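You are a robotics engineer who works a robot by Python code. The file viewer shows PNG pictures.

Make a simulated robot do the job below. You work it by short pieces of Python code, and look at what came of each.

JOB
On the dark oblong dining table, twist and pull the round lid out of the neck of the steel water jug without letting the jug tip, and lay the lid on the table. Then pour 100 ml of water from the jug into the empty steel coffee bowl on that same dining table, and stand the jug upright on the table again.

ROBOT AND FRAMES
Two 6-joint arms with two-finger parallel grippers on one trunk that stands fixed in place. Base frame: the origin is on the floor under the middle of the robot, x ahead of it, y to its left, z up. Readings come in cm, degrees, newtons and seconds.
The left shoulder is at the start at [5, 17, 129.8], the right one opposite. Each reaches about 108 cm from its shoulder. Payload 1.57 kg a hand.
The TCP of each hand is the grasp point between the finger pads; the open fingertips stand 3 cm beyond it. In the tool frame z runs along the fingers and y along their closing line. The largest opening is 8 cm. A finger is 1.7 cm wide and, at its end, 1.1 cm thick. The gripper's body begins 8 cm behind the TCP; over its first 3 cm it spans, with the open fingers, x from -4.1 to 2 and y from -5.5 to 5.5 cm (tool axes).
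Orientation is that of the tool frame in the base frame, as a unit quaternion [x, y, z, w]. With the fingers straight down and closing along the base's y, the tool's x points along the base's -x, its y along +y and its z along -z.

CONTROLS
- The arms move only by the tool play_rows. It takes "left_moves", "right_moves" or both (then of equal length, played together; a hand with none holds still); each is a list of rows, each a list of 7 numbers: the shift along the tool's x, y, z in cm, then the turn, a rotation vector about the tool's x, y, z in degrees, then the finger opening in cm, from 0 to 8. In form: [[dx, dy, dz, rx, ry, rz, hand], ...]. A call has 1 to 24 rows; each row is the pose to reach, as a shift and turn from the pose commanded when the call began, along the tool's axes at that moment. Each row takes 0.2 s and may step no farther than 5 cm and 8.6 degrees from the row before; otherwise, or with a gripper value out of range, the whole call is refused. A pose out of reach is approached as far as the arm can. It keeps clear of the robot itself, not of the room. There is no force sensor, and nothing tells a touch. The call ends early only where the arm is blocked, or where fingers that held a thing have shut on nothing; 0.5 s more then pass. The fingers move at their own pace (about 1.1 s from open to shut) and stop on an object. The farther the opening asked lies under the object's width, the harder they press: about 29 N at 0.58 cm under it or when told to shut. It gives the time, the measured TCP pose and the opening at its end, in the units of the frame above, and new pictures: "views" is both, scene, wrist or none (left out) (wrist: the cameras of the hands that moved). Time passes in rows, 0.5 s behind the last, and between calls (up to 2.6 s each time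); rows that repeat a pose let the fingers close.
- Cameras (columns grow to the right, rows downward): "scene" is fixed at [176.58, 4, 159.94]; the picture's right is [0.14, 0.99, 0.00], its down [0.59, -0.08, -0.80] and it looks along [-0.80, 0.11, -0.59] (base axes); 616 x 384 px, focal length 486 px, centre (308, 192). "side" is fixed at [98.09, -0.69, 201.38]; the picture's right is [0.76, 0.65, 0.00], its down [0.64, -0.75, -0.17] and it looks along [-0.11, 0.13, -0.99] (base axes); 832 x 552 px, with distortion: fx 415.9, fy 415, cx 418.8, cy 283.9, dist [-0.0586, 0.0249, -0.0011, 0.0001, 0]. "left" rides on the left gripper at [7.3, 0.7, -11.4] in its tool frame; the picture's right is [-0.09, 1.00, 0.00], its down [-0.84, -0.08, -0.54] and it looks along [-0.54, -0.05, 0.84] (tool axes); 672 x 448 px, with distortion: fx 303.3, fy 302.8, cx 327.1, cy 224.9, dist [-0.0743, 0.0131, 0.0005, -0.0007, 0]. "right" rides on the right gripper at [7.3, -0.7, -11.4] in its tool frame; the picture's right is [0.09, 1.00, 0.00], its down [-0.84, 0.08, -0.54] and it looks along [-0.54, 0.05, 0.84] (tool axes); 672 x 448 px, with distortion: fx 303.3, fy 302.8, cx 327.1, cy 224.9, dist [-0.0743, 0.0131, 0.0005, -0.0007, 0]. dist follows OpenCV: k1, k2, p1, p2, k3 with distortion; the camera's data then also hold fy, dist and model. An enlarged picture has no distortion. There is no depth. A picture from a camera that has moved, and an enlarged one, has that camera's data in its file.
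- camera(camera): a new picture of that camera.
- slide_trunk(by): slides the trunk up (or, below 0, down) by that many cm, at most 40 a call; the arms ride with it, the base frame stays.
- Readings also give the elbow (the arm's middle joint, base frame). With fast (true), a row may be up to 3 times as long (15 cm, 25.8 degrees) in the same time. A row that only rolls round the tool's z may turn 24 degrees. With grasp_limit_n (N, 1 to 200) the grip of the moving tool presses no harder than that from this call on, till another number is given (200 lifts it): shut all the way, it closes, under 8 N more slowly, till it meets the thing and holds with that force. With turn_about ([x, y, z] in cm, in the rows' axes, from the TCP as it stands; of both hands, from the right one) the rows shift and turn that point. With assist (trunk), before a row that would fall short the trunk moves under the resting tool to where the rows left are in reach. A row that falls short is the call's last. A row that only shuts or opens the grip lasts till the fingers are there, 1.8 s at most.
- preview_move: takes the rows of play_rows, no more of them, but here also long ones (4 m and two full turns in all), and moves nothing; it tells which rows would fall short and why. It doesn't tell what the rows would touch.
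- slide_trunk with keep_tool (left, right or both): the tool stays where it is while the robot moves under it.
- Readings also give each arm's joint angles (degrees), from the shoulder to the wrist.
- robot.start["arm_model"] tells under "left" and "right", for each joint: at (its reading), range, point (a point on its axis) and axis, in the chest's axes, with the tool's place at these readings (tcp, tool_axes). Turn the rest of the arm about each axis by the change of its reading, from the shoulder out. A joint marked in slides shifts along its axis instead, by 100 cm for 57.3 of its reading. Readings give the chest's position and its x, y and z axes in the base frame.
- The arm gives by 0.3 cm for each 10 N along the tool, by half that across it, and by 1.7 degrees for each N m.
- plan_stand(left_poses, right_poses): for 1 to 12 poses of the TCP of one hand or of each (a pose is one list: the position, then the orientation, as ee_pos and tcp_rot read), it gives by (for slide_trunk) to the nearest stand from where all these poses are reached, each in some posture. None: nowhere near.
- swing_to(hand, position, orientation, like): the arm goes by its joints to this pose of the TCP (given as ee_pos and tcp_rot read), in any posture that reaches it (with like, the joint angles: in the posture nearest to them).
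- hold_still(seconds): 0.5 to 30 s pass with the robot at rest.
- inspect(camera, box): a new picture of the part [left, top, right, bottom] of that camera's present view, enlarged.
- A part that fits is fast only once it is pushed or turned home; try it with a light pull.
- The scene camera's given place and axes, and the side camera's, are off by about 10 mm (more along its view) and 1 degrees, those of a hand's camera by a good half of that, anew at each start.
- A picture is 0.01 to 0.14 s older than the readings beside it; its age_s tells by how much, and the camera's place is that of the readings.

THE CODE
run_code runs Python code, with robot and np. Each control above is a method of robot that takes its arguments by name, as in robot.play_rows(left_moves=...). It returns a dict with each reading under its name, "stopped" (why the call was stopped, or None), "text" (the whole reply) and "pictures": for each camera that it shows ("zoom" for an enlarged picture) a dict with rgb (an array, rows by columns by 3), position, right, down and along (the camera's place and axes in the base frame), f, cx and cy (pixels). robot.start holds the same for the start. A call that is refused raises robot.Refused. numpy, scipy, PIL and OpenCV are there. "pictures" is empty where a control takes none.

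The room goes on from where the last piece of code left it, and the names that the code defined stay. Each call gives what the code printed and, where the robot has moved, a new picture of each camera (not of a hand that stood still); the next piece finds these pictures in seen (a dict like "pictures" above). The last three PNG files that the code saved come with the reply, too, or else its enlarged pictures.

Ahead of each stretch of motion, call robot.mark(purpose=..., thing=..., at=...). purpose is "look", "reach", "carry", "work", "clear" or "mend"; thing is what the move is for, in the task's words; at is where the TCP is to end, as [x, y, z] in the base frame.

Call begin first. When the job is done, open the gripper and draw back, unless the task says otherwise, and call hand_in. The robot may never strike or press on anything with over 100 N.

Request:
begin()

```text
The code runs in /workdir/runs/start0.
time_s: 0.0
left_ee_pos: [79.42, 17.12, 107.53]
left_tcp_rot: [-0.001, 1.0, 0.0, 0.001]
left_gripper_width: 8.01
left_joint angles: [0.0, 0.0, 10.7, 8.9, 0.1, -89.9, -0.1]
left_elbow: [69.18, 17.06, 129.7]
right_ee_pos: [78.23, -1.83, 107.69]
right_tcp_rot: [0.001, 1.0, 0.0, -0.001]
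right_gripper_width: 8.0
right_joint angles: [-11.7, 0.0, 8.9, 11.0, 0.0, -90.0, 11.7]
right_elbow: [67.86, -3.88, 129.97]
trunk travel left (down, up): [-80.3, 16.7]
chest position: [0.13, 0.04, 129.71]
chest axes: [[1.0, 0.0, -0.0009], [0.0, 1.0, -0.0002], [0.0009, 0.0002, 1.0]]
at 0 s; pictures: scene, right, left, side
```

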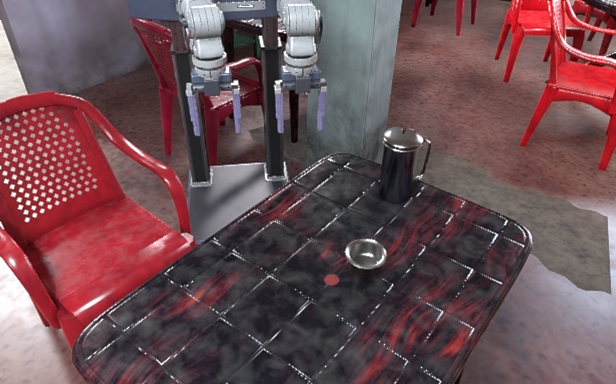

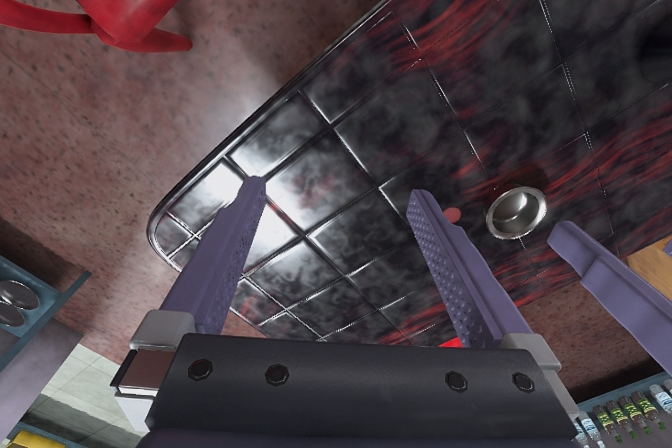

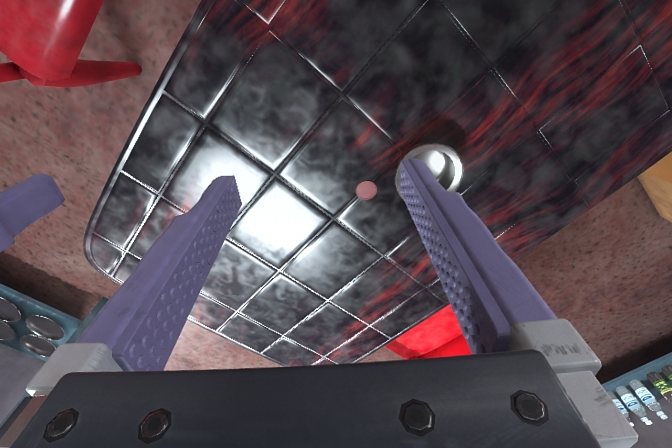

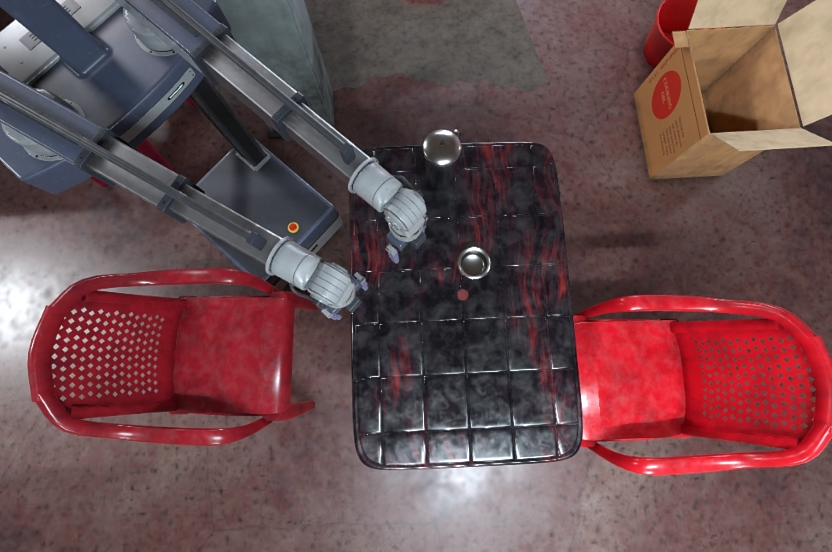

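```python
import json
print(robot.start.keys())
print(robot.start['text'])
print(json.dumps(robot.start['arm_model'],default=lambda o:o.tolist() if hasattr(o,'tolist') else str(o)))
r=robot.inspect(camera='scene',box=[360,115,460,215])
r=robot.inspect(camera='side',box=[400,110,490,190])
r=robot.inspect(camera='scene',box=[320,225,400,295])
print(r['text'])
```

```text
dict_keys(['stopped', 'text', 'time_s', 'left_ee_pos', 'left_tcp_rot', 'left_gripper_width', 'left_joint angles', 'left_elbow', 'right_ee_pos', 'right_tcp_rot', 'right_gripper_width', 'right_joint angles', 'right_elbow', 'trunk travel left (down, up)', 'chest position', 'chest axes', 'pictures', 'arm_model'])
time_s: 0.0
left_ee_pos: [79.42, 17.12, 107.53]
left_tcp_rot: [-0.001, 1.0, 0.0, 0.001]
left_gripper_width: 8.01
left_joint angles: [0.0, 0.0, 10.7, 8.9, 0.1, -89.9, -0.1]
left_elbow: [69.18, 17.06, 129.7]
right_ee_pos: [78.23, -1.83, 107.69]
right_tcp_rot: [0.001, 1.0, 0.0, -0.001]
right_gripper_width: 8.0
right_joint angles: [-11.7, 0.0, 8.9, 11.0, 0.0, -90.0, 11.7]
right_elbow: [67.86, -3.88, 129.97]
trunk travel left (down, up): [-80.3, 16.7]
chest position: [0.13, 0.04, 129.71]
chest axes: [[1.0, 0.0, -0.0009], [0.0, 1.0, -0.0002], [0.0009, 0.0002, 1.0]]
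{"left": {"at": [0.03, 0.0, 10.73, 8.87, 0.09, -89.89, -0.06], "range": [[-107.0, 107.0], [0.0, 0.0], [0.0, 14.0], [0.0, 14.0], [-164.0, 164.0], [-115.0, 115.0], [-172.0, 172.0]], "point": [[4.89, 16.97, -10.92], [4.88, 16.97, 0.08], [51.61, 17.0, 0.12], [69.09, 17.01, 0.14], [69.09, 17.01, 0.14], [79.1, 17.01, 0.15], [79.11, 17.0, -6.35]], "axis": [[-0.0009, -0.0002, 1.0], [0.0, 0.0, 0.0], [1.0, 0.0005, 0.0009], [1.0, 0.0005, 0.0009], [-1.0, -0.0005, -0.0009], [0.0005, -1.0, 0.0014], [-0.0028, 0.0014, 1.0]], "slides": [false, false, true, true, false, false, false], "tcp": [79.16, 16.98, -21.85], "tool_axes": [[-1.0, 0.0005, -0.0028], [0.0005, 1.0, -0.0014], [0.0028, -0.0014, -1.0]]}, "right": {"at": [-11.75, 0.0, 8.91, 10.95, 0.0, -90.0, 11.74], "range": [[-107.0, 107.0], [0.0, 0.0], [0.0, 14.0], [0.0, 14.0], [-164.0, 164.0], [-115.0, 115.0], [-172.0, 172.0]], "point": [[4.89, -17.03, -10.93], [4.88, -17.03, 0.07], [47.51, -8.16, 0.11], [68.19, -3.86, 0.13], [68.19, -3.86, 0.13], [77.98, -1.83, 0.14], [77.99, -1.82, -6.36]], "axis": [[0.0009, 0.0002, -1.0], [0.0, 0.0, 0.0], [0.9791, 0.2036, 0.001], [0.9791, 0.2036, 0.001], [0.9791, 0.2036, 0.001], [0.2036, -0.9791, 0.0], [0.0009, 0.0002, -1.0]], "slides": [false, false, true, true, false, false, false], "tcp": [78.0, -1.82, -21.86], "tool_axes": [[-1.0, -0.0001, -0.0009], [-0.0001, 1.0, 0.0002], [0.0009, 0.0002, -1.0]]}}
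5.49 times; it has an f, cx and cy of its own
at 0 s; pictures: 002_zoom.png, 003_zoom.png, 004_zoom.png
```

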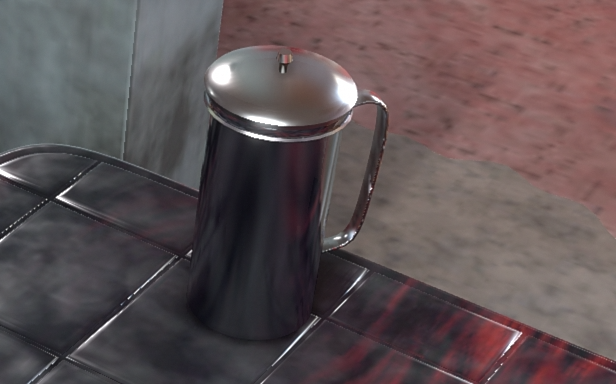

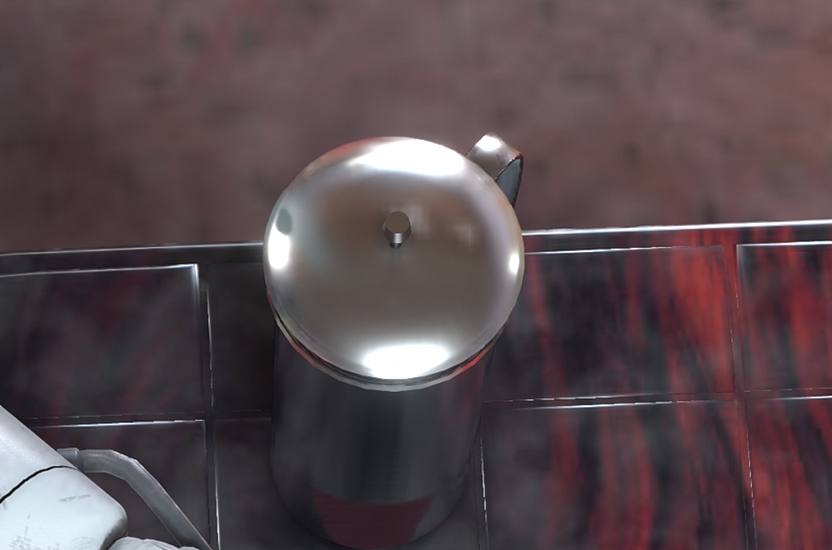

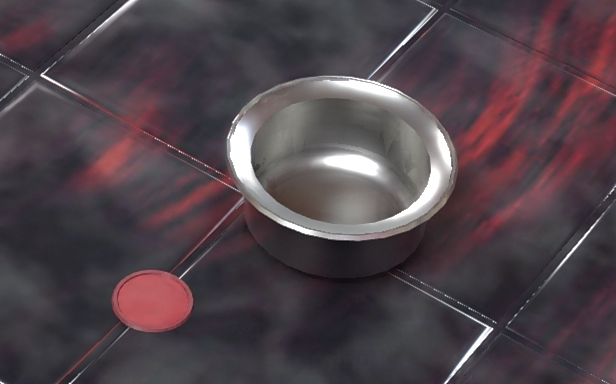

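```python
import cv2
from PIL import Image
from scipy.spatial.transform import Rotation as Rot
np.set_printoptions(precision=3,suppress=True,linewidth=150)
P0=robot.start['pictures']
for k,p in P0.items():
    print(k,{a:(b if a!='rgb' else b.shape) for a,b in p.items()})
zj_sc=robot.inspect(camera='scene',box=[360,115,460,215])['pictures']['zoom']
zj_si=robot.inspect(camera='side',box=[400,115,490,205])['pictures']['zoom']
zb_sc=robot.inspect(camera='scene',box=[320,225,400,295])['pictures']['zoom']
zb_si=robot.inspect(camera='side',box=[430,230,520,320])['pictures']['zoom']
for p in (zj_sc,zj_si,zb_sc,zb_si):
    print({a:(b if a!='rgb' else b.shape) for a,b in p.items()})
```

```text
scene {'position': array([176.58,   4.  , 159.94]), 'right': array([0.139, 0.99 , 0.   ]), 'down': array([ 0.589, -0.083, -0.804]), 'along': array([-0.796,  0.112, -0.595]), 'f': 486.1, 'cx': 308.0, 'cy': 192.0, 'age_s': 0.028, 'rgb': (384, 616, 3)}
right {'position': array([ 70.85,  -2.36, 118.94]), 'right': array([-0.093,  0.996,  0.001]), 'down': array([0.837, 0.078, 0.542]), 'along': array([ 0.539,  0.051, -0.841]), 'f': 303.3, 'cx': 327.1, 'cy': 224.9, 'fy': 302.8, 'dist': array([-0.074,  0.013,  0.001, -0.001,  0.   ]), 'model': 'radial', 'age_s': 0.017, 'rgb': (448, 672, 3)}
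left {'position': array([ 71.97,  17.81, 119.06]), 'right': array([ 0.093,  0.996, -0.003]), 'down': array([ 0.837, -0.077,  0.542]), 'along': array([ 0.54 , -0.053, -0.84 ]), 'f': 303.3, 'cx': 327.1, 'cy': 224.9, 'fy': 302.8, 'dist': array([-0.074,  0.013,  0.001, -0.001,  0.   ]), 'model': 'radial', 'age_s': 0.046, 'rgb': (448, 672, 3)}
side {'position': array([ 98.09,  -0.69, 201.38]), 'right': array([0.757, 0.654, 0.   ]), 'down': array([ 0.645, -0.746, -0.165]), 'along': array([-0.108,  0.125, -0.986]), 'f': 415.9, 'cx': 418.8, 'cy': 283.9, 'fy': 415.0, 'dist': array([-0.059,  0.025, -0.001,  0.   ,  0.   ]), 'model': 'radial', 'age_s': 0.015, 'rgb': (552, 832, 3)}
{'position': array([176.58,   4.  , 159.94]), 'right': array([0.139, 0.99 , 0.   ]), 'down': array([ 0.589, -0.083, -0.804]), 'along': array([-0.796,  0.112, -0.595]), 'f': 1866.7, 'cx': -83.7, 'cy': 295.7, 'age_s': 0.028, 'rgb': (384, 616, 3)}
{'position': array([ 98.09,  -0.69, 201.38]), 'right': array([0.757, 0.654, 0.   ]), 'down': array([ 0.645, -0.746, -0.165]), 'along': array([-0.108,  0.125, -0.986]), 'f': 2499.3, 'cx': 256.9, 'cy': 1026.4, 'age_s': 0.015, 'rgb': (550, 832, 3)}
{'position': array([176.58,   4.  , 159.94]), 'right': array([0.139, 0.99 , 0.   ]), 'down': array([ 0.589, -0.083, -0.804]), 'along': array([-0.796,  0.112, -0.595]), 'f': 2666.8, 'cx': 22.7, 'cy': -181.0, 'age_s': 0.028, 'rgb': (384, 616, 3)}
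{'position': array([ 98.09,  -0.69, 201.38]), 'right': array([0.757, 0.654, 0.   ]), 'down': array([ 0.645, -0.746, -0.165]), 'along': array([-0.108,  0.125, -0.986]), 'f': 2527.8, 'cx': 73.1, 'cy': 329.4, 'age_s': 0.015, 'rgb': (550, 832, 3)}
at 0 s; pictures: 006_zoom.png, 007_zoom.png, 008_zoom.png
```

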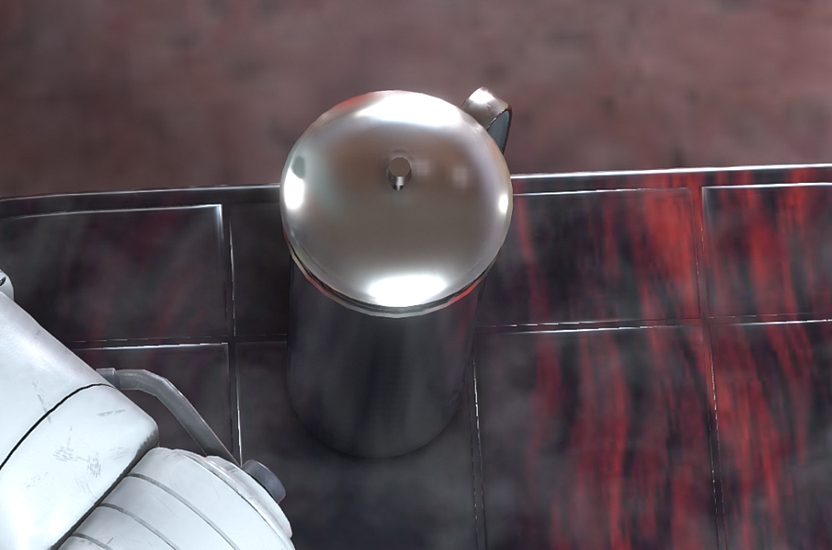

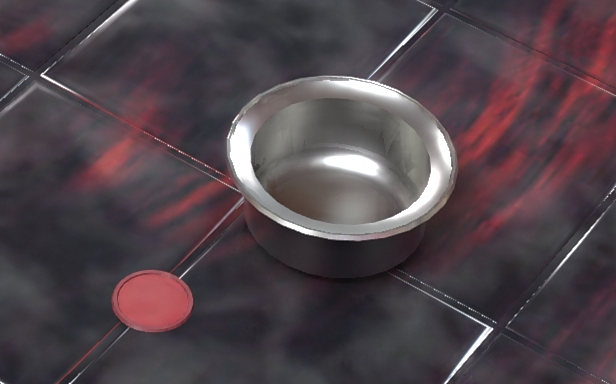

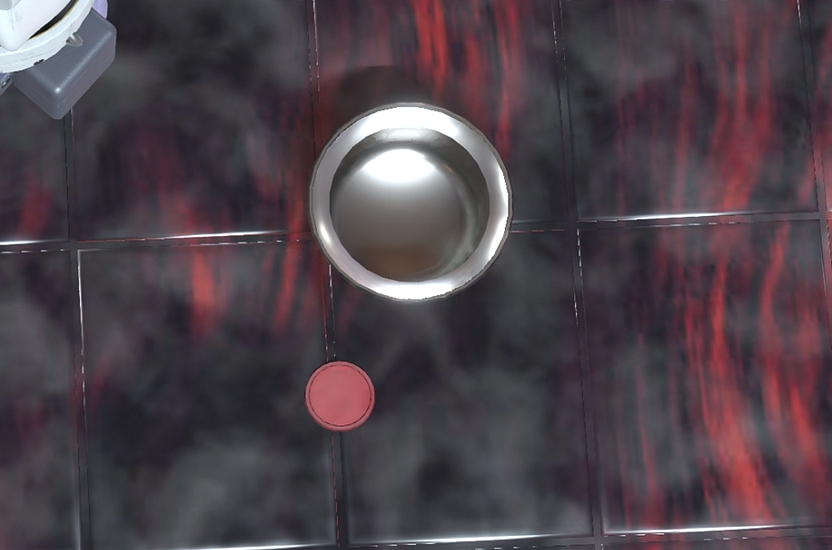

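```python
def ray(p,uv):
    u,v=uv
    if 'dist' in p and p.get('dist') is not None:
        K=np.array([[p['f'],0,p['cx']],[0,p.get('fy',p['f']),p['cy']],[0,0,1.]])
        x,y=cv2.undistortPoints(np.array([[[u,v]]],float),K,np.array(p['dist'],float))[0,0]
    else:
        x=(u-p['cx'])/p['f']; y=(v-p['cy'])/p.get('fy',p['f'])
    d=x*np.array(p['right'])+y*np.array(p['down'])+np.array(p['along'])
    return np.array(p['position'],float),d/np.linalg.norm(d)
def proj(p,X):
    X=np.atleast_2d(X)-np.array(p['position'])
    M=np.array([p['right'],p['down'],p['along']])
    c=X@np.linalg.inv(M)
    x=c[:,0]/c[:,2]; y=c[:,1]/c[:,2]
    if p.get('dist') is not None:
        k1,k2,p1,p2,k3=p['dist']; r2=x*x+y*y; s=1+k1*r2+k2*r2**2+k3*r2**3
        x,y=x*s+2*p1*x*y+p2*(r2+2*x*x), y*s+p1*(r2+2*y*y)+2*p2*x*y
    return np.c_[p['f']*x+p['cx'],p.get('fy',p['f'])*y+p['cy']]
def tri(*obs):
    A=np.zeros((3,3));b=np.zeros(3);rs=[]
    for p,uv in obs:
        o,d=ray(p,uv);M=np.eye(3)-np.outer(d,d);A+=M;b+=M@o;rs.append((o,M))
    X=np.linalg.solve(A,b)
    return X,[round(float(np.linalg.norm(M@(X-o))),2) for o,M in rs]
def onz(p,uv,z):
    o,d=ray(p,uv);return o+d*(z-o[2])/d[2]
print('knob top',tri((zj_sc,(285.5,56.5)),(zj_si,(399,166))))
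print('lid centre',tri((zj_sc,(281,86)),(zj_si,(397,199))))
print('bowl rim centre',tri((zb_sc,(342,158)),(zb_si,(411.5,202))))
print('disc',tri((zb_sc,(152.5,300)),(zb_si,(340,396))))
print('disc hands',tri((P0['left'],(366.5,189.5)),(P0['right'],(451.5,214.5))))
print('disc all',tri((zb_sc,(152.5,300)),(zb_si,(340,396)),(P0['left'],(366.5,189.5)),(P0['right'],(451.5,214.5))))
zl=robot.inspect(camera='left',box=[330,120,480,220])['pictures']['zoom']
zr=robot.inspect(camera='right',box=[420,160,570,260])['pictures']['zoom']
zs=robot.inspect(camera='scene',box=[170,50,350,150])['pictures']['zoom']
```

```text
knob top (array([65.317, 46.547, 95.292]), [0.57, 0.57])
lid centre (array([65.626, 46.317, 93.062]), [0.49, 0.49])
bowl rim centre (array([93.088, 30.544, 77.443]), [0.47, 0.47])
disc (array([96.634, 21.421, 73.432]), [0.42, 0.42])
disc hands (array([95.387, 22.121, 73.344]), [0.42, 0.42])
disc all (array([96.014, 21.955, 72.595]), [0.8, 0.62, 0.7, 0.56])
at 0 s; pictures: 009_zoom.png, 010_zoom.png, 011_zoom.png
```

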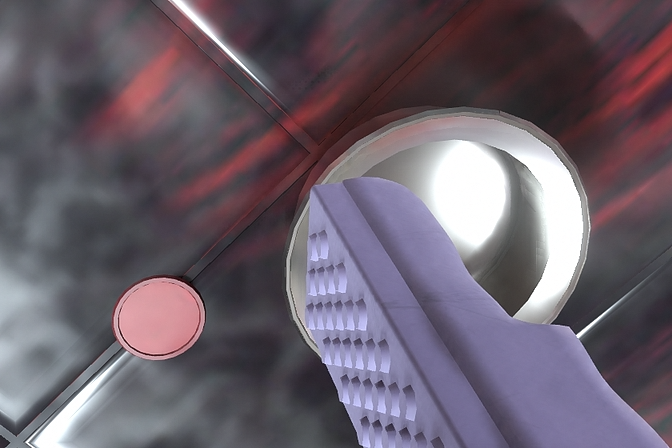

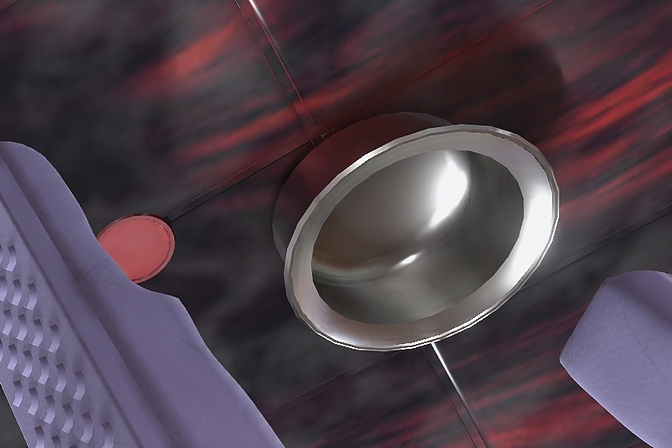

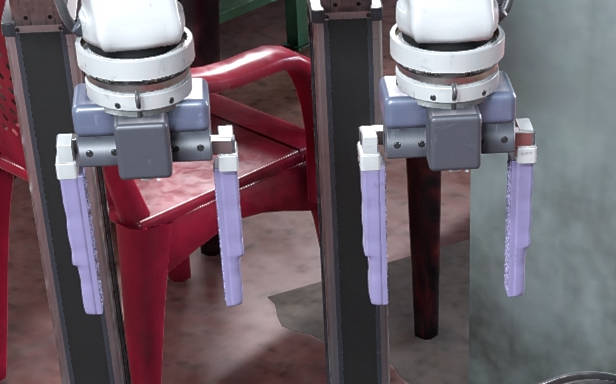

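```python
def pv(**k):
    try:
        r=robot.preview_move(**k); print(r['text']); return r
    except robot.Refused as e: print('REFUSED',e)
print('right up 3'); pv(right_moves=[[0,0,-3,0,0,0,8]])
print('right up 10'); pv(right_moves=[[0,0,-5,0,0,0,8],[0,0,-10,0,0,0,8]])
print('both down 20'); pv(right_moves=[[0,0,5*i,0,0,0,8] for i in range(1,5)],left_moves=[[0,0,5*i,0,0,0,8] for i in range(1,5)])
print('right up, left still'); r=pv(right_moves=[[0,0,-i,0,0,0,8] for i in range(1,5)],left_moves=[[0,0,0,0,0,0,8] for i in range(1,5)])
print(r)
```

```text
right up 3
right hand would fall short: row 1 (row 1: the arm can't take that pose from this posture; short by 3.0 cm and 0.0 degrees; no clear posture reaches the last pose from here; it does with the tool turned by [-30.0, 0.0, 0.0] degrees about the base axes; with assist the robot looks for a place from which the rows are in reach)
right up 10
right hand would fall short: row 1, 2 (row 1: the arm can't take that pose from this posture; short by 5.1 cm and 0.0 degrees; the last pose is in reach with the trunk moved by 10.0 cm; with assist the robot looks for a place from which the rows are in reach)
both down 20
left hand would fall short: row 1, 2, 3, 4 (row 1: the arm can't take that pose from this posture; short by 4.9 cm and 0.0 degrees; the last pose is in reach with the trunk moved by -20.0 cm; with assist the robot looks for a place from which the rows are in reach)
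right hand would fall short: row 1, 2, 3, 4 (row 1: the arm can't take that pose from this posture; short by 4.9 cm and 0.0 degrees; the last pose is in reach with the trunk moved by -20.0 cm; with assist the robot looks for a place from which the rows are in reach)
right up, left still
right hand would fall short: row 1, 2, 3, 4 (row 1: the arm can't take that pose from this posture; short by 1.0 cm and 0.0 degrees; no clear posture reaches the last pose from here; with assist the robot looks for a place from which the rows are in reach)
{'stopped': None, 'text': "right hand would fall short: row 1, 2, 3, 4 (row 1: the arm can't take that pose from this posture; short by 1.0 cm and 0.0 degrees; no clear posture reaches the last pose from here; with assist the robot looks for a place from which the rows are in reach)", 'right hand would fall short': "row 1, 2, 3, 4 (row 1: the arm can't take that pose from this posture; short by 1.0 cm and 0.0 degrees; no clear posture reaches the last pose from here; with assist the robot looks for a place from which the rows are in reach)", 'pictures': {}}
at 0 s; pictures: scene, side
```

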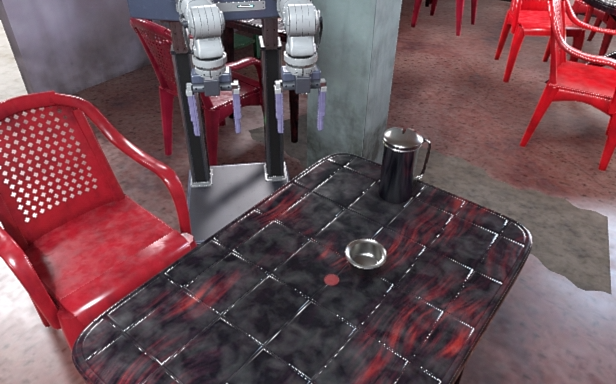

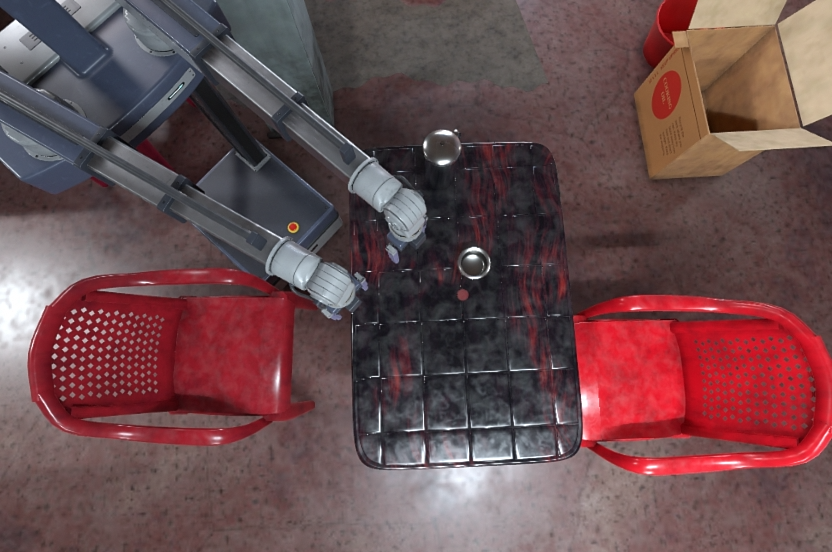

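```python
zk_sc=robot.inspect(camera='scene',box=[372,120,442,164])['pictures']['zoom']
zh_sc=robot.inspect(camera='scene',box=[385,132,465,186])['pictures']['zoom']
zk_si=robot.inspect(camera='side',box=[415,124,475,170])['pictures']['zoom']
for p in (zk_sc,zh_sc,zk_si): print(p['f'],p['cx'],p['cy'],p['rgb'].shape)
```

```text
4242.6 -556.0 628.4 (384, 616, 3)
3456.9 -524.0 426.7 (384, 616, 3)
4870.6 106.5 1891.6 (550, 832, 3)
at 0 s; pictures: 017_zoom.png, 018_zoom.png, 019_zoom.png
```

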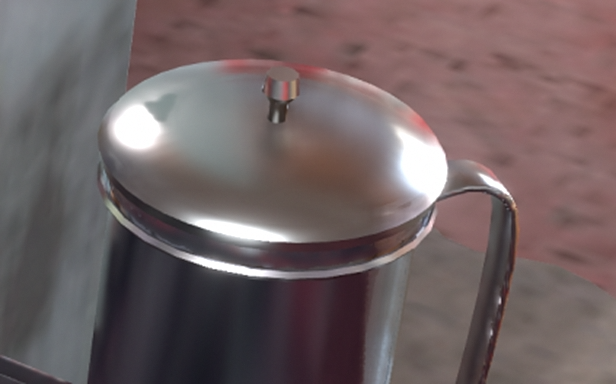

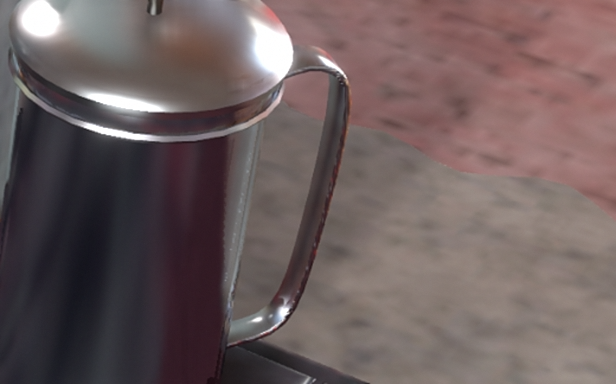

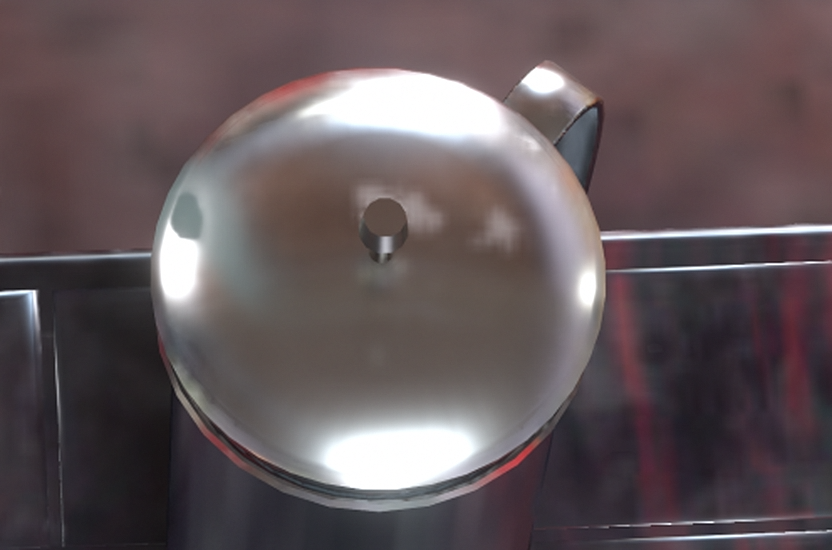

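```python
K,_=tri((zk_sc,(282,75)),(zk_si,(384.5,216)));print('knob top',K,_)
for z in (92.0,92.5,93):
    pts=np.array([onz(zk_si,uv,z) for uv in [(152,285),(378,69),(605,280),(385,490),(220,135),(540,130),(215,425),(545,425)]])
    A=np.c_[2*pts[:,:2],np.ones(len(pts))];s=np.linalg.lstsq(A,(pts[:,:2]**2).sum(1),rcond=None)[0]
    print(z,s[:2],np.sqrt(s[2]+s[0]**2+s[1]**2))
Ks=onz(zk_si,(384.5,216),K[2]);print('knob by side',Ks)
for z in (90,91):
    a=onz(zk_si,(541,63),z);b=onz(zk_si,(598,102),z);m=(a+b)/2-Ks
    print(z,a,b,np.linalg.norm(a-b),np.degrees(np.arctan2(m[1],m[0])),np.hypot(m[0],m[1]))
def onplane(p,uv,P,n):
    o,d=ray(p,uv);return o+d*((P-o)@n)/(d@n)
az=np.radians(87);h=np.array([np.cos(az),np.sin(az),0]);n=np.array([np.sin(az),-np.cos(az),0])
Kc=onplane(zk_sc,(282,75),K,n)
print('handle near edge (r,z)')
for uv in [(286,77),(300,71),(318,69),(335,73),(346,83),(350,100),(346,135),(337,175),(327,215),(316,255),(303,292),(292,313),(275,331),(252,340),(228,345)]:
    X=onplane(zh_sc,uv,Kc+0.8*n,n);print(uv,round((X-Kc)@h,2),round(X[2],2))
print('table')
for uv in [(352,165),(375,148),(535,143),(555,165),(581,440),(560,462),(380,469),(355,445),(351,300)]:
    print(uv,onz(P0['side'],uv,73))
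```

```text
knob top [65.491 46.375 95.734] [0.54, 0.54]
92.0 [65.314 47.333] 5.451870325074334
92.5 [65.464 47.114] 5.426948628580695
93 [65.613 46.894] 5.402026932086441
knob by side [65.498 46.963 95.734]
90 [64.027 55.188 90.   ] [65.762 55.31  90.   ] 1.7401461055480847 94.16870875352903 8.308107395130374
91 [64.332 54.687 91.   ] [66.053 54.807 91.   ] 1.7245225994828124 92.25056977712138 7.789900317859696
handle near edge (r,z)
(286, 77) 5.32 91.3
(300, 71) 5.83 91.54
(318, 69) 6.54 91.59
(335, 73) 7.24 91.38
(346, 83) 7.75 90.9
(350, 100) 8.03 90.12
(346, 135) 8.11 88.52
(337, 175) 8.03 86.68
(327, 215) 7.91 84.8
(316, 255) 7.74 82.9
(303, 292) 7.47 81.12
(292, 313) 7.16 80.11
(275, 331) 6.57 79.25
(252, 340) 5.67 78.86
(228, 345) 4.7 78.67
table
(352, 165) [41.192 31.381 73.   ]
(375, 148) [42.897 40.87  73.   ]
(535, 143) [82.14  77.376 73.   ]
(555, 165) [92.039 75.51  73.   ]
(581, 440) [151.748  11.365  73.   ]
(560, 462) [150.824   2.31   73.   ]
(380, 469) [111.607 -33.837  73.   ]
(355, 445) [101.463 -33.573  73.   ]
(351, 300) [71.368 -2.07  73.   ]
at 0 s; pictures: none, as the robot has not moved
```

```python
fl=robot.inspect(camera='left',box=[180,120,480,320])['pictures']['zoom']
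fr=robot.inspect(camera='right',box=[190,120,490,320])['pictures']['zoom']
fs=robot.inspect(camera='side',box=[270,160,470,330])['pictures']['zoom']
for p in (fl,fr,fs): print(p['f'],p['cx'],p['cy'],p['rgb'].shape)
S=robot.start
for hnd,p in (('left',fl),('right',fr)):
    R=Rot.from_quat(S[hnd+'_tcp_rot']).as_matrix();t=np.array(S[hnd+'_ee_pos'])
    pts=np.array([[x,y,3] for y in (-4,4) for x in (0.85,-0.85)])
    print(hnd,proj(p,pts@R.T+t),'scene',proj(zs,pts@R.T+t),'side',proj(fs,pts@R.T+t))
    print('cam in tool',R.T@(p['position']-t))
```

```text
659.8 328.7 235.3 (448, 672, 3)
658.1 305.7 235.3 (448, 672, 3)
1330.2 574.3 401.1 (550, 832, 3)
left [[163.544 153.414]
 [178.757 213.284]
 [495.884 124.652]
 [493.081 187.685]] scene [[403.45  300.061]
 [406.222 312.537]
 [520.708 291.814]
 [524.881 304.089]] side [[497.553 309.167]
 [514.696 323.651]
 [567.473 230.808]
 [584.574 245.001]]
cam in tool [  7.426   0.705 -11.545]
right [[130.703 126.298]
 [134.042 190.066]
 [468.498 155.872]
 [453.099 216.407]] scene [[118.259 308.574]
 [117.437 321.396]
 [239.166 300.399]
 [239.834 313.018]] side [[313.09  489.759]
 [330.256 505.029]
 [386.933 407.912]
 [404.059 422.875]]
cam in tool [  7.401  -0.545 -11.235]
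at 0 s; pictures: 020_zoom.png, 021_zoom.png, 022_zoom.png
```

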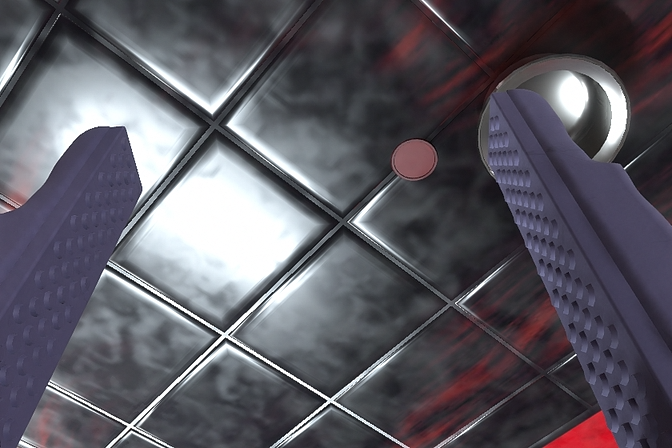

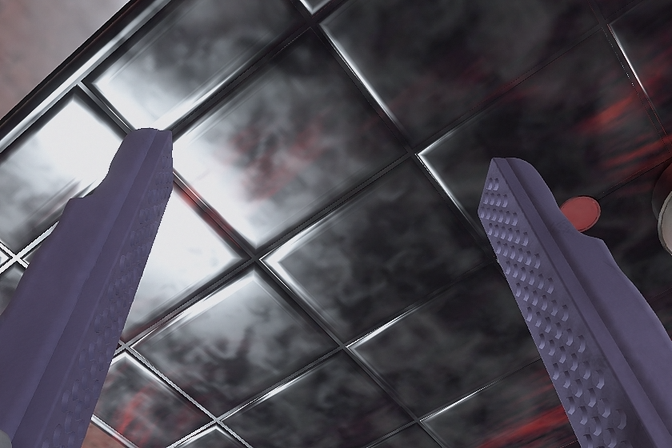

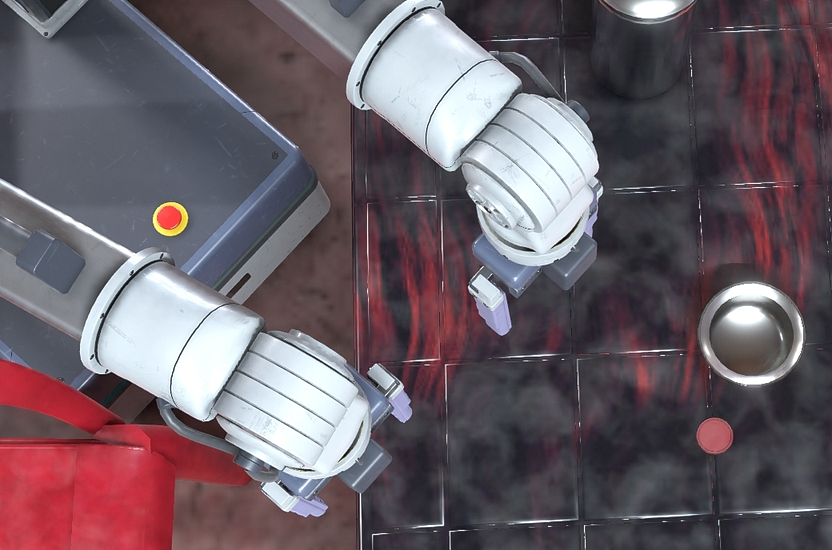

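```python
from scipy.optimize import least_squares
CAL={k:np.zeros(6) for k in ('scene','side','left','right')}
def cor(p,cal=None):
    c=(cal or CAL)[p['cam']]
    M=np.array([p['right'],p['down'],p['along']],float).T
    U,_,Vt=np.linalg.svd(M);M=U@Vt
    M2=M@Rot.from_rotvec(np.radians(c[3:])).as_matrix()
    q=dict(p);q['position']=np.array(p['position'])+M@c[:3];q['right'],q['down'],q['along']=M2.T
    return q
def zoom(cam,box):
    p=robot.inspect(camera=cam,box=[int(b) for b in box])['pictures']['zoom'];p['cam']=cam;return p
for k in P0: P0[k]['cam']=k
for p in (zj_sc,zb_sc,zs,zk_sc,zh_sc): p['cam']='scene'
for p in (zj_si,zb_si,zk_si,fs): p['cam']='side'
for p in (zl,fl): p['cam']='left'
for p in (zr,fr): p['cam']='right'
RES=0.1;X0,Y0,NX,NY=40,-35,1150,1150
gx,gy=np.meshgrid(X0+RES*np.arange(NX),Y0+RES*np.arange(NY))
def ortho(p,z):
    q=cor(p);X=np.c_[gx.ravel(),gy.ravel(),np.full(gx.size,z)]
    uv=proj(q,X).reshape(NY,NX,2).astype(np.float32)
    D=X-q['position'];ca=(D@q['along']/np.linalg.norm(D,axis=1)).reshape(NY,NX)
    H,W=p['rgb'].shape[:2]
    m=(uv[...,0]>1)&(uv[...,0]<W-2)&(uv[...,1]>1)&(uv[...,1]<H-2)&(ca>0.55)
    im=cv2.remap(p['rgb'],uv[...,0]-0.5,uv[...,1]-0.5,cv2.INTER_LINEAR);im[~m]=0
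    return im,m
T_si=[zoom('side',[340,130,580,290]),zoom('side',[340,260,590,430])]
T_sc=[zoom('scene',[270,145,540,310]),zoom('scene',[130,210,400,380])]
ims=[ortho(p,73)[0] for p in T_si+T_sc+[P0['left'],P0['right']]]
mos=np.vstack([np.hstack(ims[:3]),np.hstack(ims[3:])])
Image.fromarray(cv2.resize(mos,None,fx=0.4,fy=0.4,interpolation=cv2.INTER_AREA)).save('ortho.png')
```

```text
at 0 s; pictures: ortho.png
```

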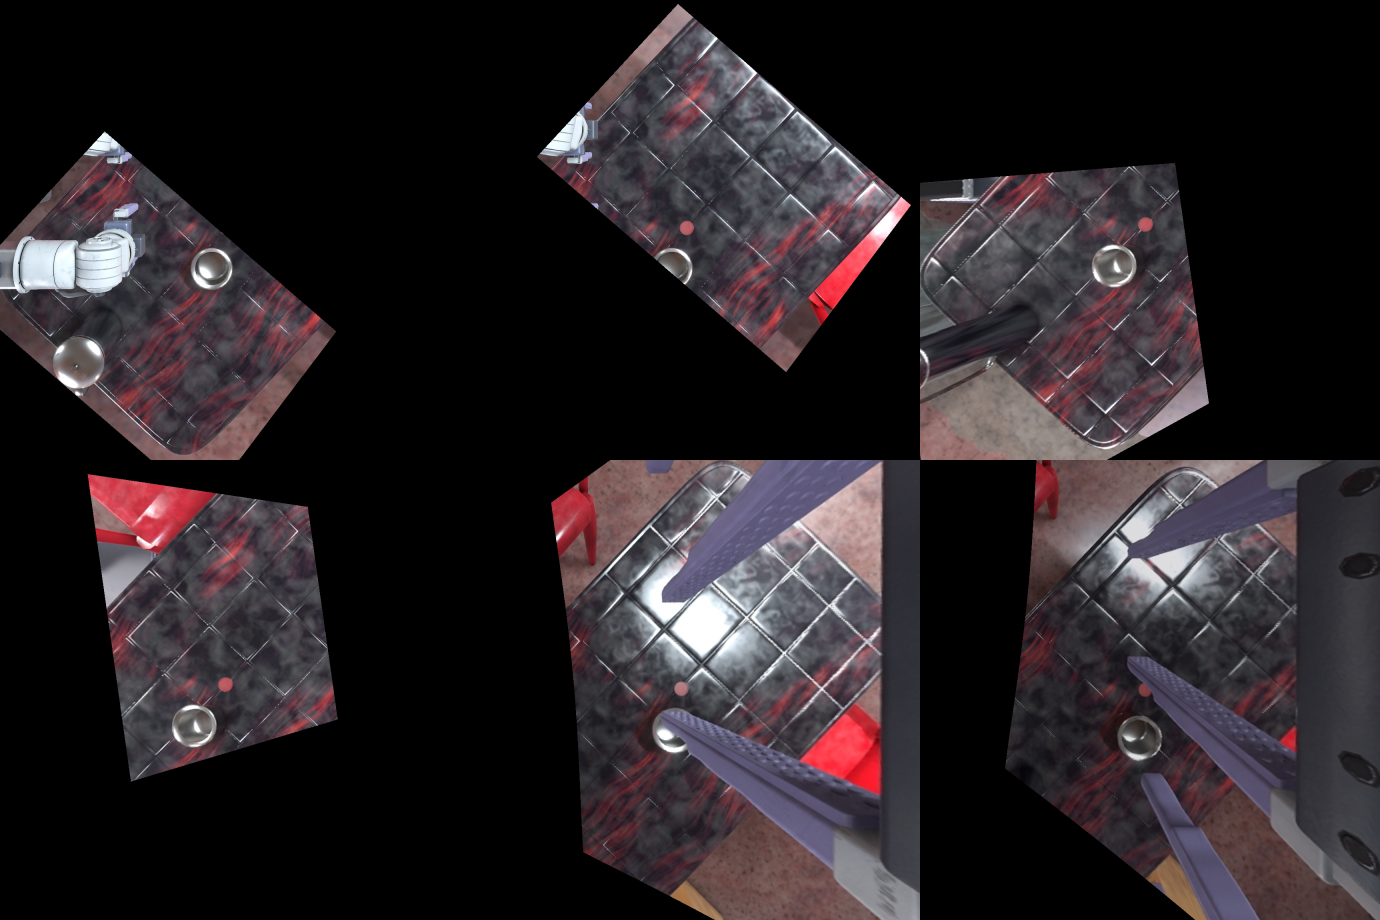

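```python
poly=np.array([(43,32),(44,39),(83,75),(91,74),(149,11),(148,3),(111,-31),(102,-31)])
tmask=np.zeros((NY,NX),np.uint8);cv2.fillPoly(tmask,[np.int32((poly-[X0,Y0])/RES)],1);tmask=tmask>0
tmask&=np.hypot(gx-92,gy-31)>8
def band(im):
    g=np.log(im.astype(np.float32)+15)
    g=cv2.medianBlur(g,5)
    return cv2.GaussianBlur(g,(0,0),1.5)-cv2.GaussianBlur(g,(0,0),12)
def match(pa,pb,z,hw=30,sr=35,step=35,thr=0.7):
    ia,ma=ortho(pa,z);ib,mb=ortho(pb,z);a=band(ia);b=band(ib);out=[]
    qa,qb=cor(pa),cor(pb)
    for y in range(hw+sr,NY-hw-sr,step):
        for x in range(hw+sr,NX-hw-sr,step):
            sl=np.s_[y-hw:y+hw+1,x-hw:x+hw+1]
            if not(tmask[sl].all() and ma[sl].all() and mb[sl].all()):continue
            r=cv2.matchTemplate(b[y-hw-sr:y+hw+sr+1,x-hw-sr:x+hw+sr+1],a[sl],cv2.TM_CCOEFF_NORMED)
            _,mx,_,(i,j)=cv2.minMaxLoc(r)
            if mx<thr or i in(0,2*sr) or j in (0,2*sr):continue
            di=0.5*(r[j,i-1]-r[j,i+1])/(r[j,i-1]-2*mx+r[j,i+1]);dj=0.5*(r[j-1,i]-r[j+1,i])/(r[j-1,i]-2*mx+r[j+1,i])
            A=np.array([X0+RES*x,Y0+RES*y,z]);B=A+RES*np.array([i+di-sr,j+dj-sr,0])
            out.append(np.r_[proj(qa,A)[0],proj(qb,B)[0]])
    return np.array(out).reshape(-1,4)
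def rays(p,uv):
    uv=np.asarray(uv,float).reshape(-1,2)
    if p.get('dist') is not None:
        K=np.array([[p['f'],0,p['cx']],[0,p.get('fy',p['f']),p['cy']],[0,0,1.]])
        xy=cv2.undistortPoints(uv[:,None].copy(),K,np.array(p['dist'],float))[:,0]
    else: xy=(uv-[p['cx'],p['cy']])/p['f']
    d=np.c_[xy,np.ones(len(xy))]@np.array([p['right'],p['down'],p['along']])
    return np.array(p['position']),d/np.linalg.norm(d,axis=1)[:,None]
def onzs(p,uv,z):
    o,d=rays(p,uv);return o+d*((z-o[2])/d[:,2])[:,None]
PAIRS=[]
for a in T_si:
    for b in T_sc+[P0['left'],P0['right']]:
        m=match(a,b,73);print(b['cam'],len(m))
        if len(m):PAIRS.append((a,b,m))
KNOWN=[] # (picture, X in base, uv, sigma cm)
def tool_of_cam(p):
    s=1 if p['cam']=='left' else -1
    Mt=np.array([[-0.0925*s,0.9957,0],[-0.8375,-0.0778*s,-0.541],[-0.5387,-0.05*s,0.841]]).T
    U,_,Vt=np.linalg.svd(Mt);Mt=U@Vt
    M=np.array([p['right'],p['down'],p['along']]).T;U,_,Vt=np.linalg.svd(M);M=U@Vt
    R=M@Mt.T;return np.array(p['position'])-R@np.array([7.3,0.7*s,-11.4]),R
fl2a=zoom('left',[195,160,275,225]);fl2b=zoom('left',[375,145,455,210])
fr2a=zoom('right',[220,160,300,225]);fr2b=zoom('right',[380,175,460,240])
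Image.fromarray(np.vstack([np.hstack([fl2a['rgb'],fl2b['rgb']]),np.hstack([fr2a['rgb'],fr2b['rgb']])])).save('tips.png')
```

```text
scene 43
scene 2
left 59
right 41
scene 6
scene 57
left 47
right 73
at 0 s; pictures: tips.png
```

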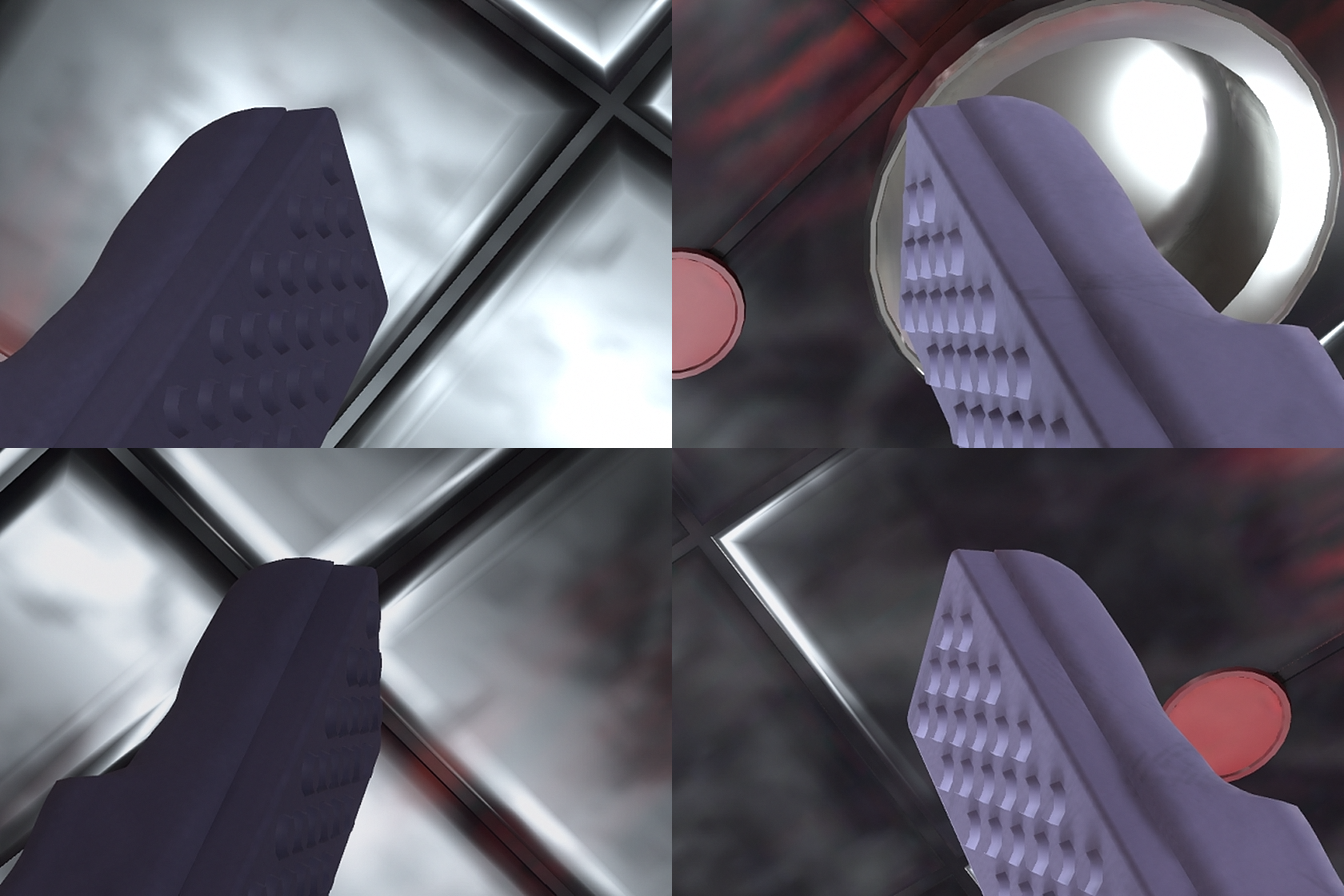

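```python
ts1=zoom('scene',[262,100,342,150]);ts2=zoom('scene',[178,102,258,152])
ts3=zoom('side',[360,225,450,285]);ts4=zoom('side',[300,270,390,330])
def pad(im,h,w):
    o=np.zeros((h,w,3),np.uint8);o[:im.shape[0],:im.shape[1]]=im;return o
Image.fromarray(np.hstack([ts1['rgb'],ts2['rgb']])).save('tips_sc.png')
Image.fromarray(np.vstack([ts3['rgb'],ts4['rgb']])).save('tips_si.png')
print(ts1['rgb'].shape,ts3['rgb'].shape)
```

```text
(384, 616, 3) (550, 832, 3)
at 0 s; pictures: tips_sc.png, tips_si.png
```

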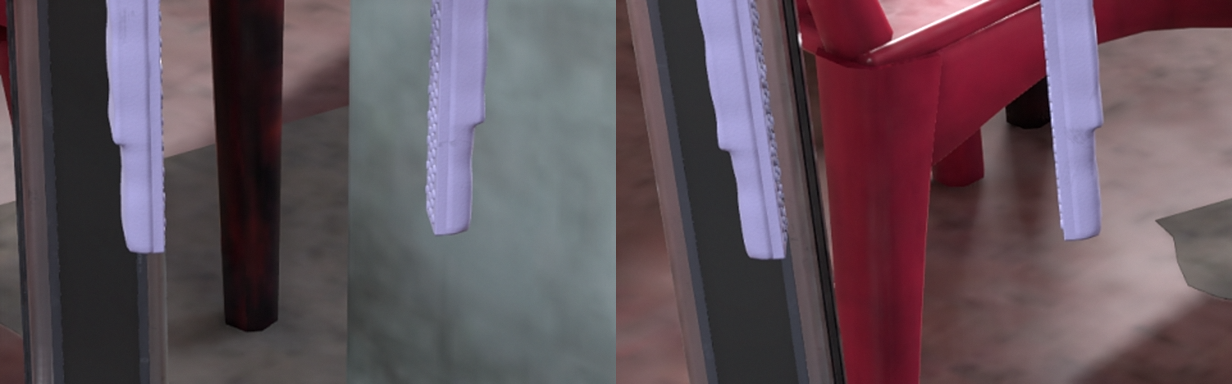

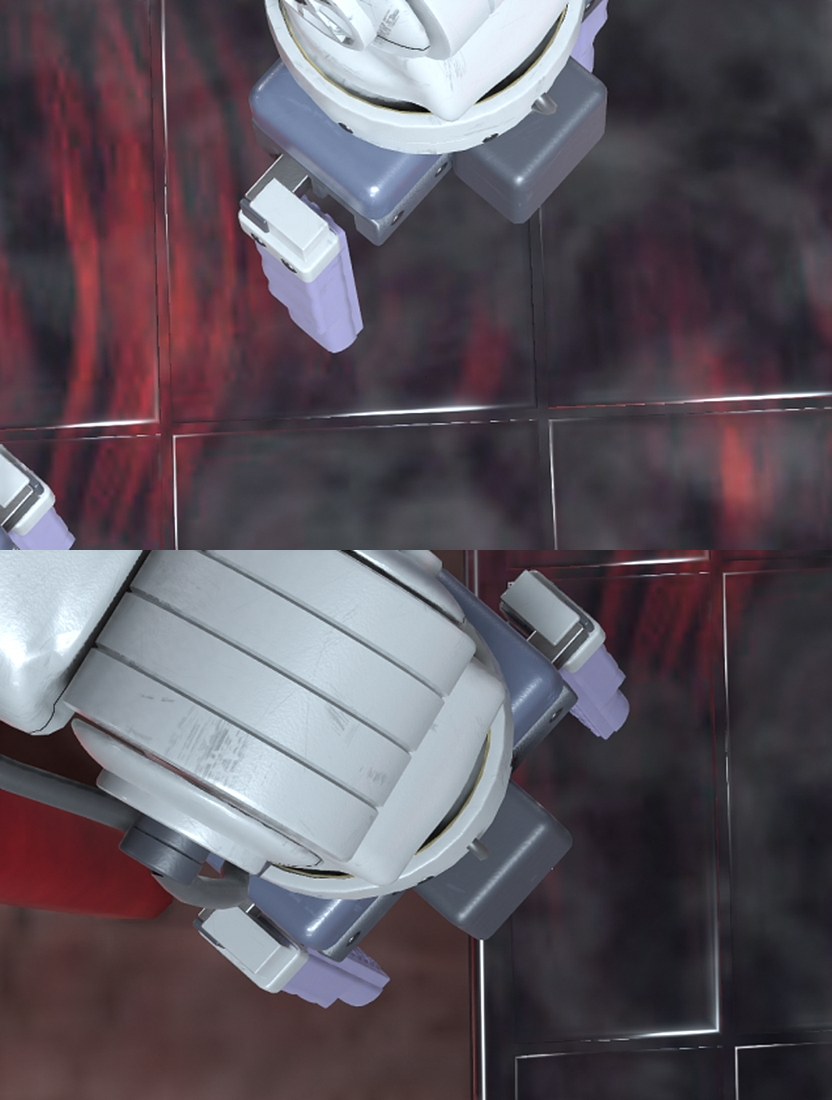

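```python
def tool_of(r,h): return np.array(r[h+'_ee_pos'],float),Rot.from_quat(r[h+'_tcp_rot']).as_matrix()
TL=((tool_of(S,'left')[0]+tool_of_cam(P0['left'])[0])/2,tool_of(S,'left')[1])
TR=((tool_of(S,'right')[0]+tool_of_cam(P0['right'])[0])/2,tool_of(S,'right')[1])
print(tool_of_cam(P0['left']),tool_of_cam(P0['right']))
TIPS=[] # picture, tool pose, (sx,sy,half opening), uv, sigma
for p,sy,uvs in ((fl2a,-1,[(333,107),(389,305)]),(fl2b,1,[(236,108),(227,318)]),(fr2a,-1,[(377,120),(381,290)]),(fr2b,1,[(281,101),(234,273)])):
    for sx,uv in zip((1,-1),uvs): TIPS.append((p,tool_of_cam(p),(sx,sy,4),uv,0.03))
TIPS+=[(ts1,TL,(-1,-1,4),(164,252),0.12),(ts1,TL,(-1,1,4),(435,235),0.12),(ts2,TR,(-1,-1,4),(784-616,259),0.12),(ts2,TR,(-1,1,4),(1064-616,240),0.12),
       (ts3,TL,(-1,-1,4),(363,327),0.12),(ts4,TR,(-1,-1,4),(390,980-550),0.12),(ts4,TR,(-1,1,4),(606,739-550),0.12),(zr,TL,(-1,-1,4),(560,362),0.3)][:-1]
PTS=[[(zk_sc,(282,75)),(zk_si,(384.5,216))]]
names=['scene','side','left','right']
def resid(x,verbose=False):
    cal={k:x[6*i:6*i+6] for i,k in enumerate(names)};zt=x[24];wx,oy,tz=x[25:28];out=[]
    for k in names:
        s=1 if k in('scene','side') else 0.6
        out.append(cal[k]/(s*np.array([1,1,1.8,1,1,1])))
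    out.append([(wx-0.83)/0.04,(oy-0.04)/0.06,(tz-3)/0.07])
    for a,b,m in PAIRS:
        d=(onzs(cor(a,cal),m[:,:2],zt)-onzs(cor(b,cal),m[:,2:],zt))[:,:2]
        if verbose:print(a['cam'],b['cam'],len(m),np.median(d,0),np.median(np.abs(d),0))
        out.append(d.ravel()/(0.1*max(1,np.sqrt(len(m)/12))))
    for p,(t,R),(sx,sy,ho),uv,sg in TIPS:
        X=t+R@np.array([sx*wx,sy*(ho+oy),tz]);o,d=ray(cor(p,cal),uv);e=np.cross(X-o,d)
        if verbose:print('tip',p['cam'],round(np.linalg.norm(e),3),end='; ')
        out.append(e/sg)
    for obs in PTS:
        ob=[(cor(p,cal),uv) for p,uv in obs];X,e=tri(*ob)
        if verbose:print('pt',X,e)
        for p,uv in ob:
            o,d=ray(p,uv);out.append(np.cross(X-o,d)/0.08)
    return np.concatenate(out)
XB=np.r_[np.zeros(24),73,0.83,0.04,3]
def solve():
    global XB,ZT
    s=least_squares(resid,XB,loss='soft_l1',f_scale=1.5);XB=s.x;ZT=XB[24]
    sd=np.sqrt(np.diag(np.linalg.inv(s.jac.T@s.jac)))
    for i,k in enumerate(names): CAL[k]=XB[6*i:6*i+6].copy();print(k,CAL[k],sd[6*i:6*i+6])
    print(XB[24:],sd[24:]);resid(XB,True)
solve()
```

```text
(array([ 79.286,  17.07 , 107.673]), array([[-1.   ,  0.001,  0.001],
       [ 0.001,  1.   , -0.003],
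       [-0.001, -0.003, -1.   ]])) (array([ 78.159,  -1.644, 107.546]), array([[-1.   , -0.001,  0.001],
       [-0.001,  1.   ,  0.001],
       [-0.001,  0.001, -1.   ]]))
scene [-0.05  -0.589 -0.002 -0.498  0.623 -0.375] [0.354 0.252 0.411 0.119 0.171 0.097]
side [ 0.085  0.405  0.53   0.403 -0.043 -0.284] [0.315 0.332 0.362 0.165 0.155 0.142]
left [ 0.421  0.558  1.075  0.348  0.017 -0.055] [0.036 0.054 0.109 0.108 0.118 0.129]
right [-0.636  0.23  -0.978  0.751  0.06  -0.019] [0.034 0.056 0.126 0.103 0.101 0.116]
[71.913  0.809  0.069  3.006] [0.153 0.013 0.025 0.07 ]
side scene 43 [ 0.015 -0.028] [0.047 0.044]
side scene 2 [0.062 0.   ] [0.072 0.015]
side left 59 [-0.    -0.012] [0.031 0.02 ]
side right 41 [-0.017  0.008] [0.054 0.04 ]
side scene 6 [ 0.014 -0.011] [0.026 0.013]
side scene 57 [0.011 0.01 ] [0.045 0.049]
side left 47 [-0.009  0.009] [0.066 0.063]
side right 73 [-0.038 -0.006] [0.093 0.049]
tip left 0.008; tip left 0.02; tip left 0.02; tip left 0.011; tip right 0.025; tip right 0.052; tip right 0.014; tip right 0.013; tip scene 0.062; tip scene 0.066; tip scene 0.097; tip scene 0.065; tip side 0.082; tip side 0.027; tip side 0.061; pt [64.76  47.575 94.626] [0.03, 0.03]
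at 0 s; pictures: none, as the robot has not moved
```

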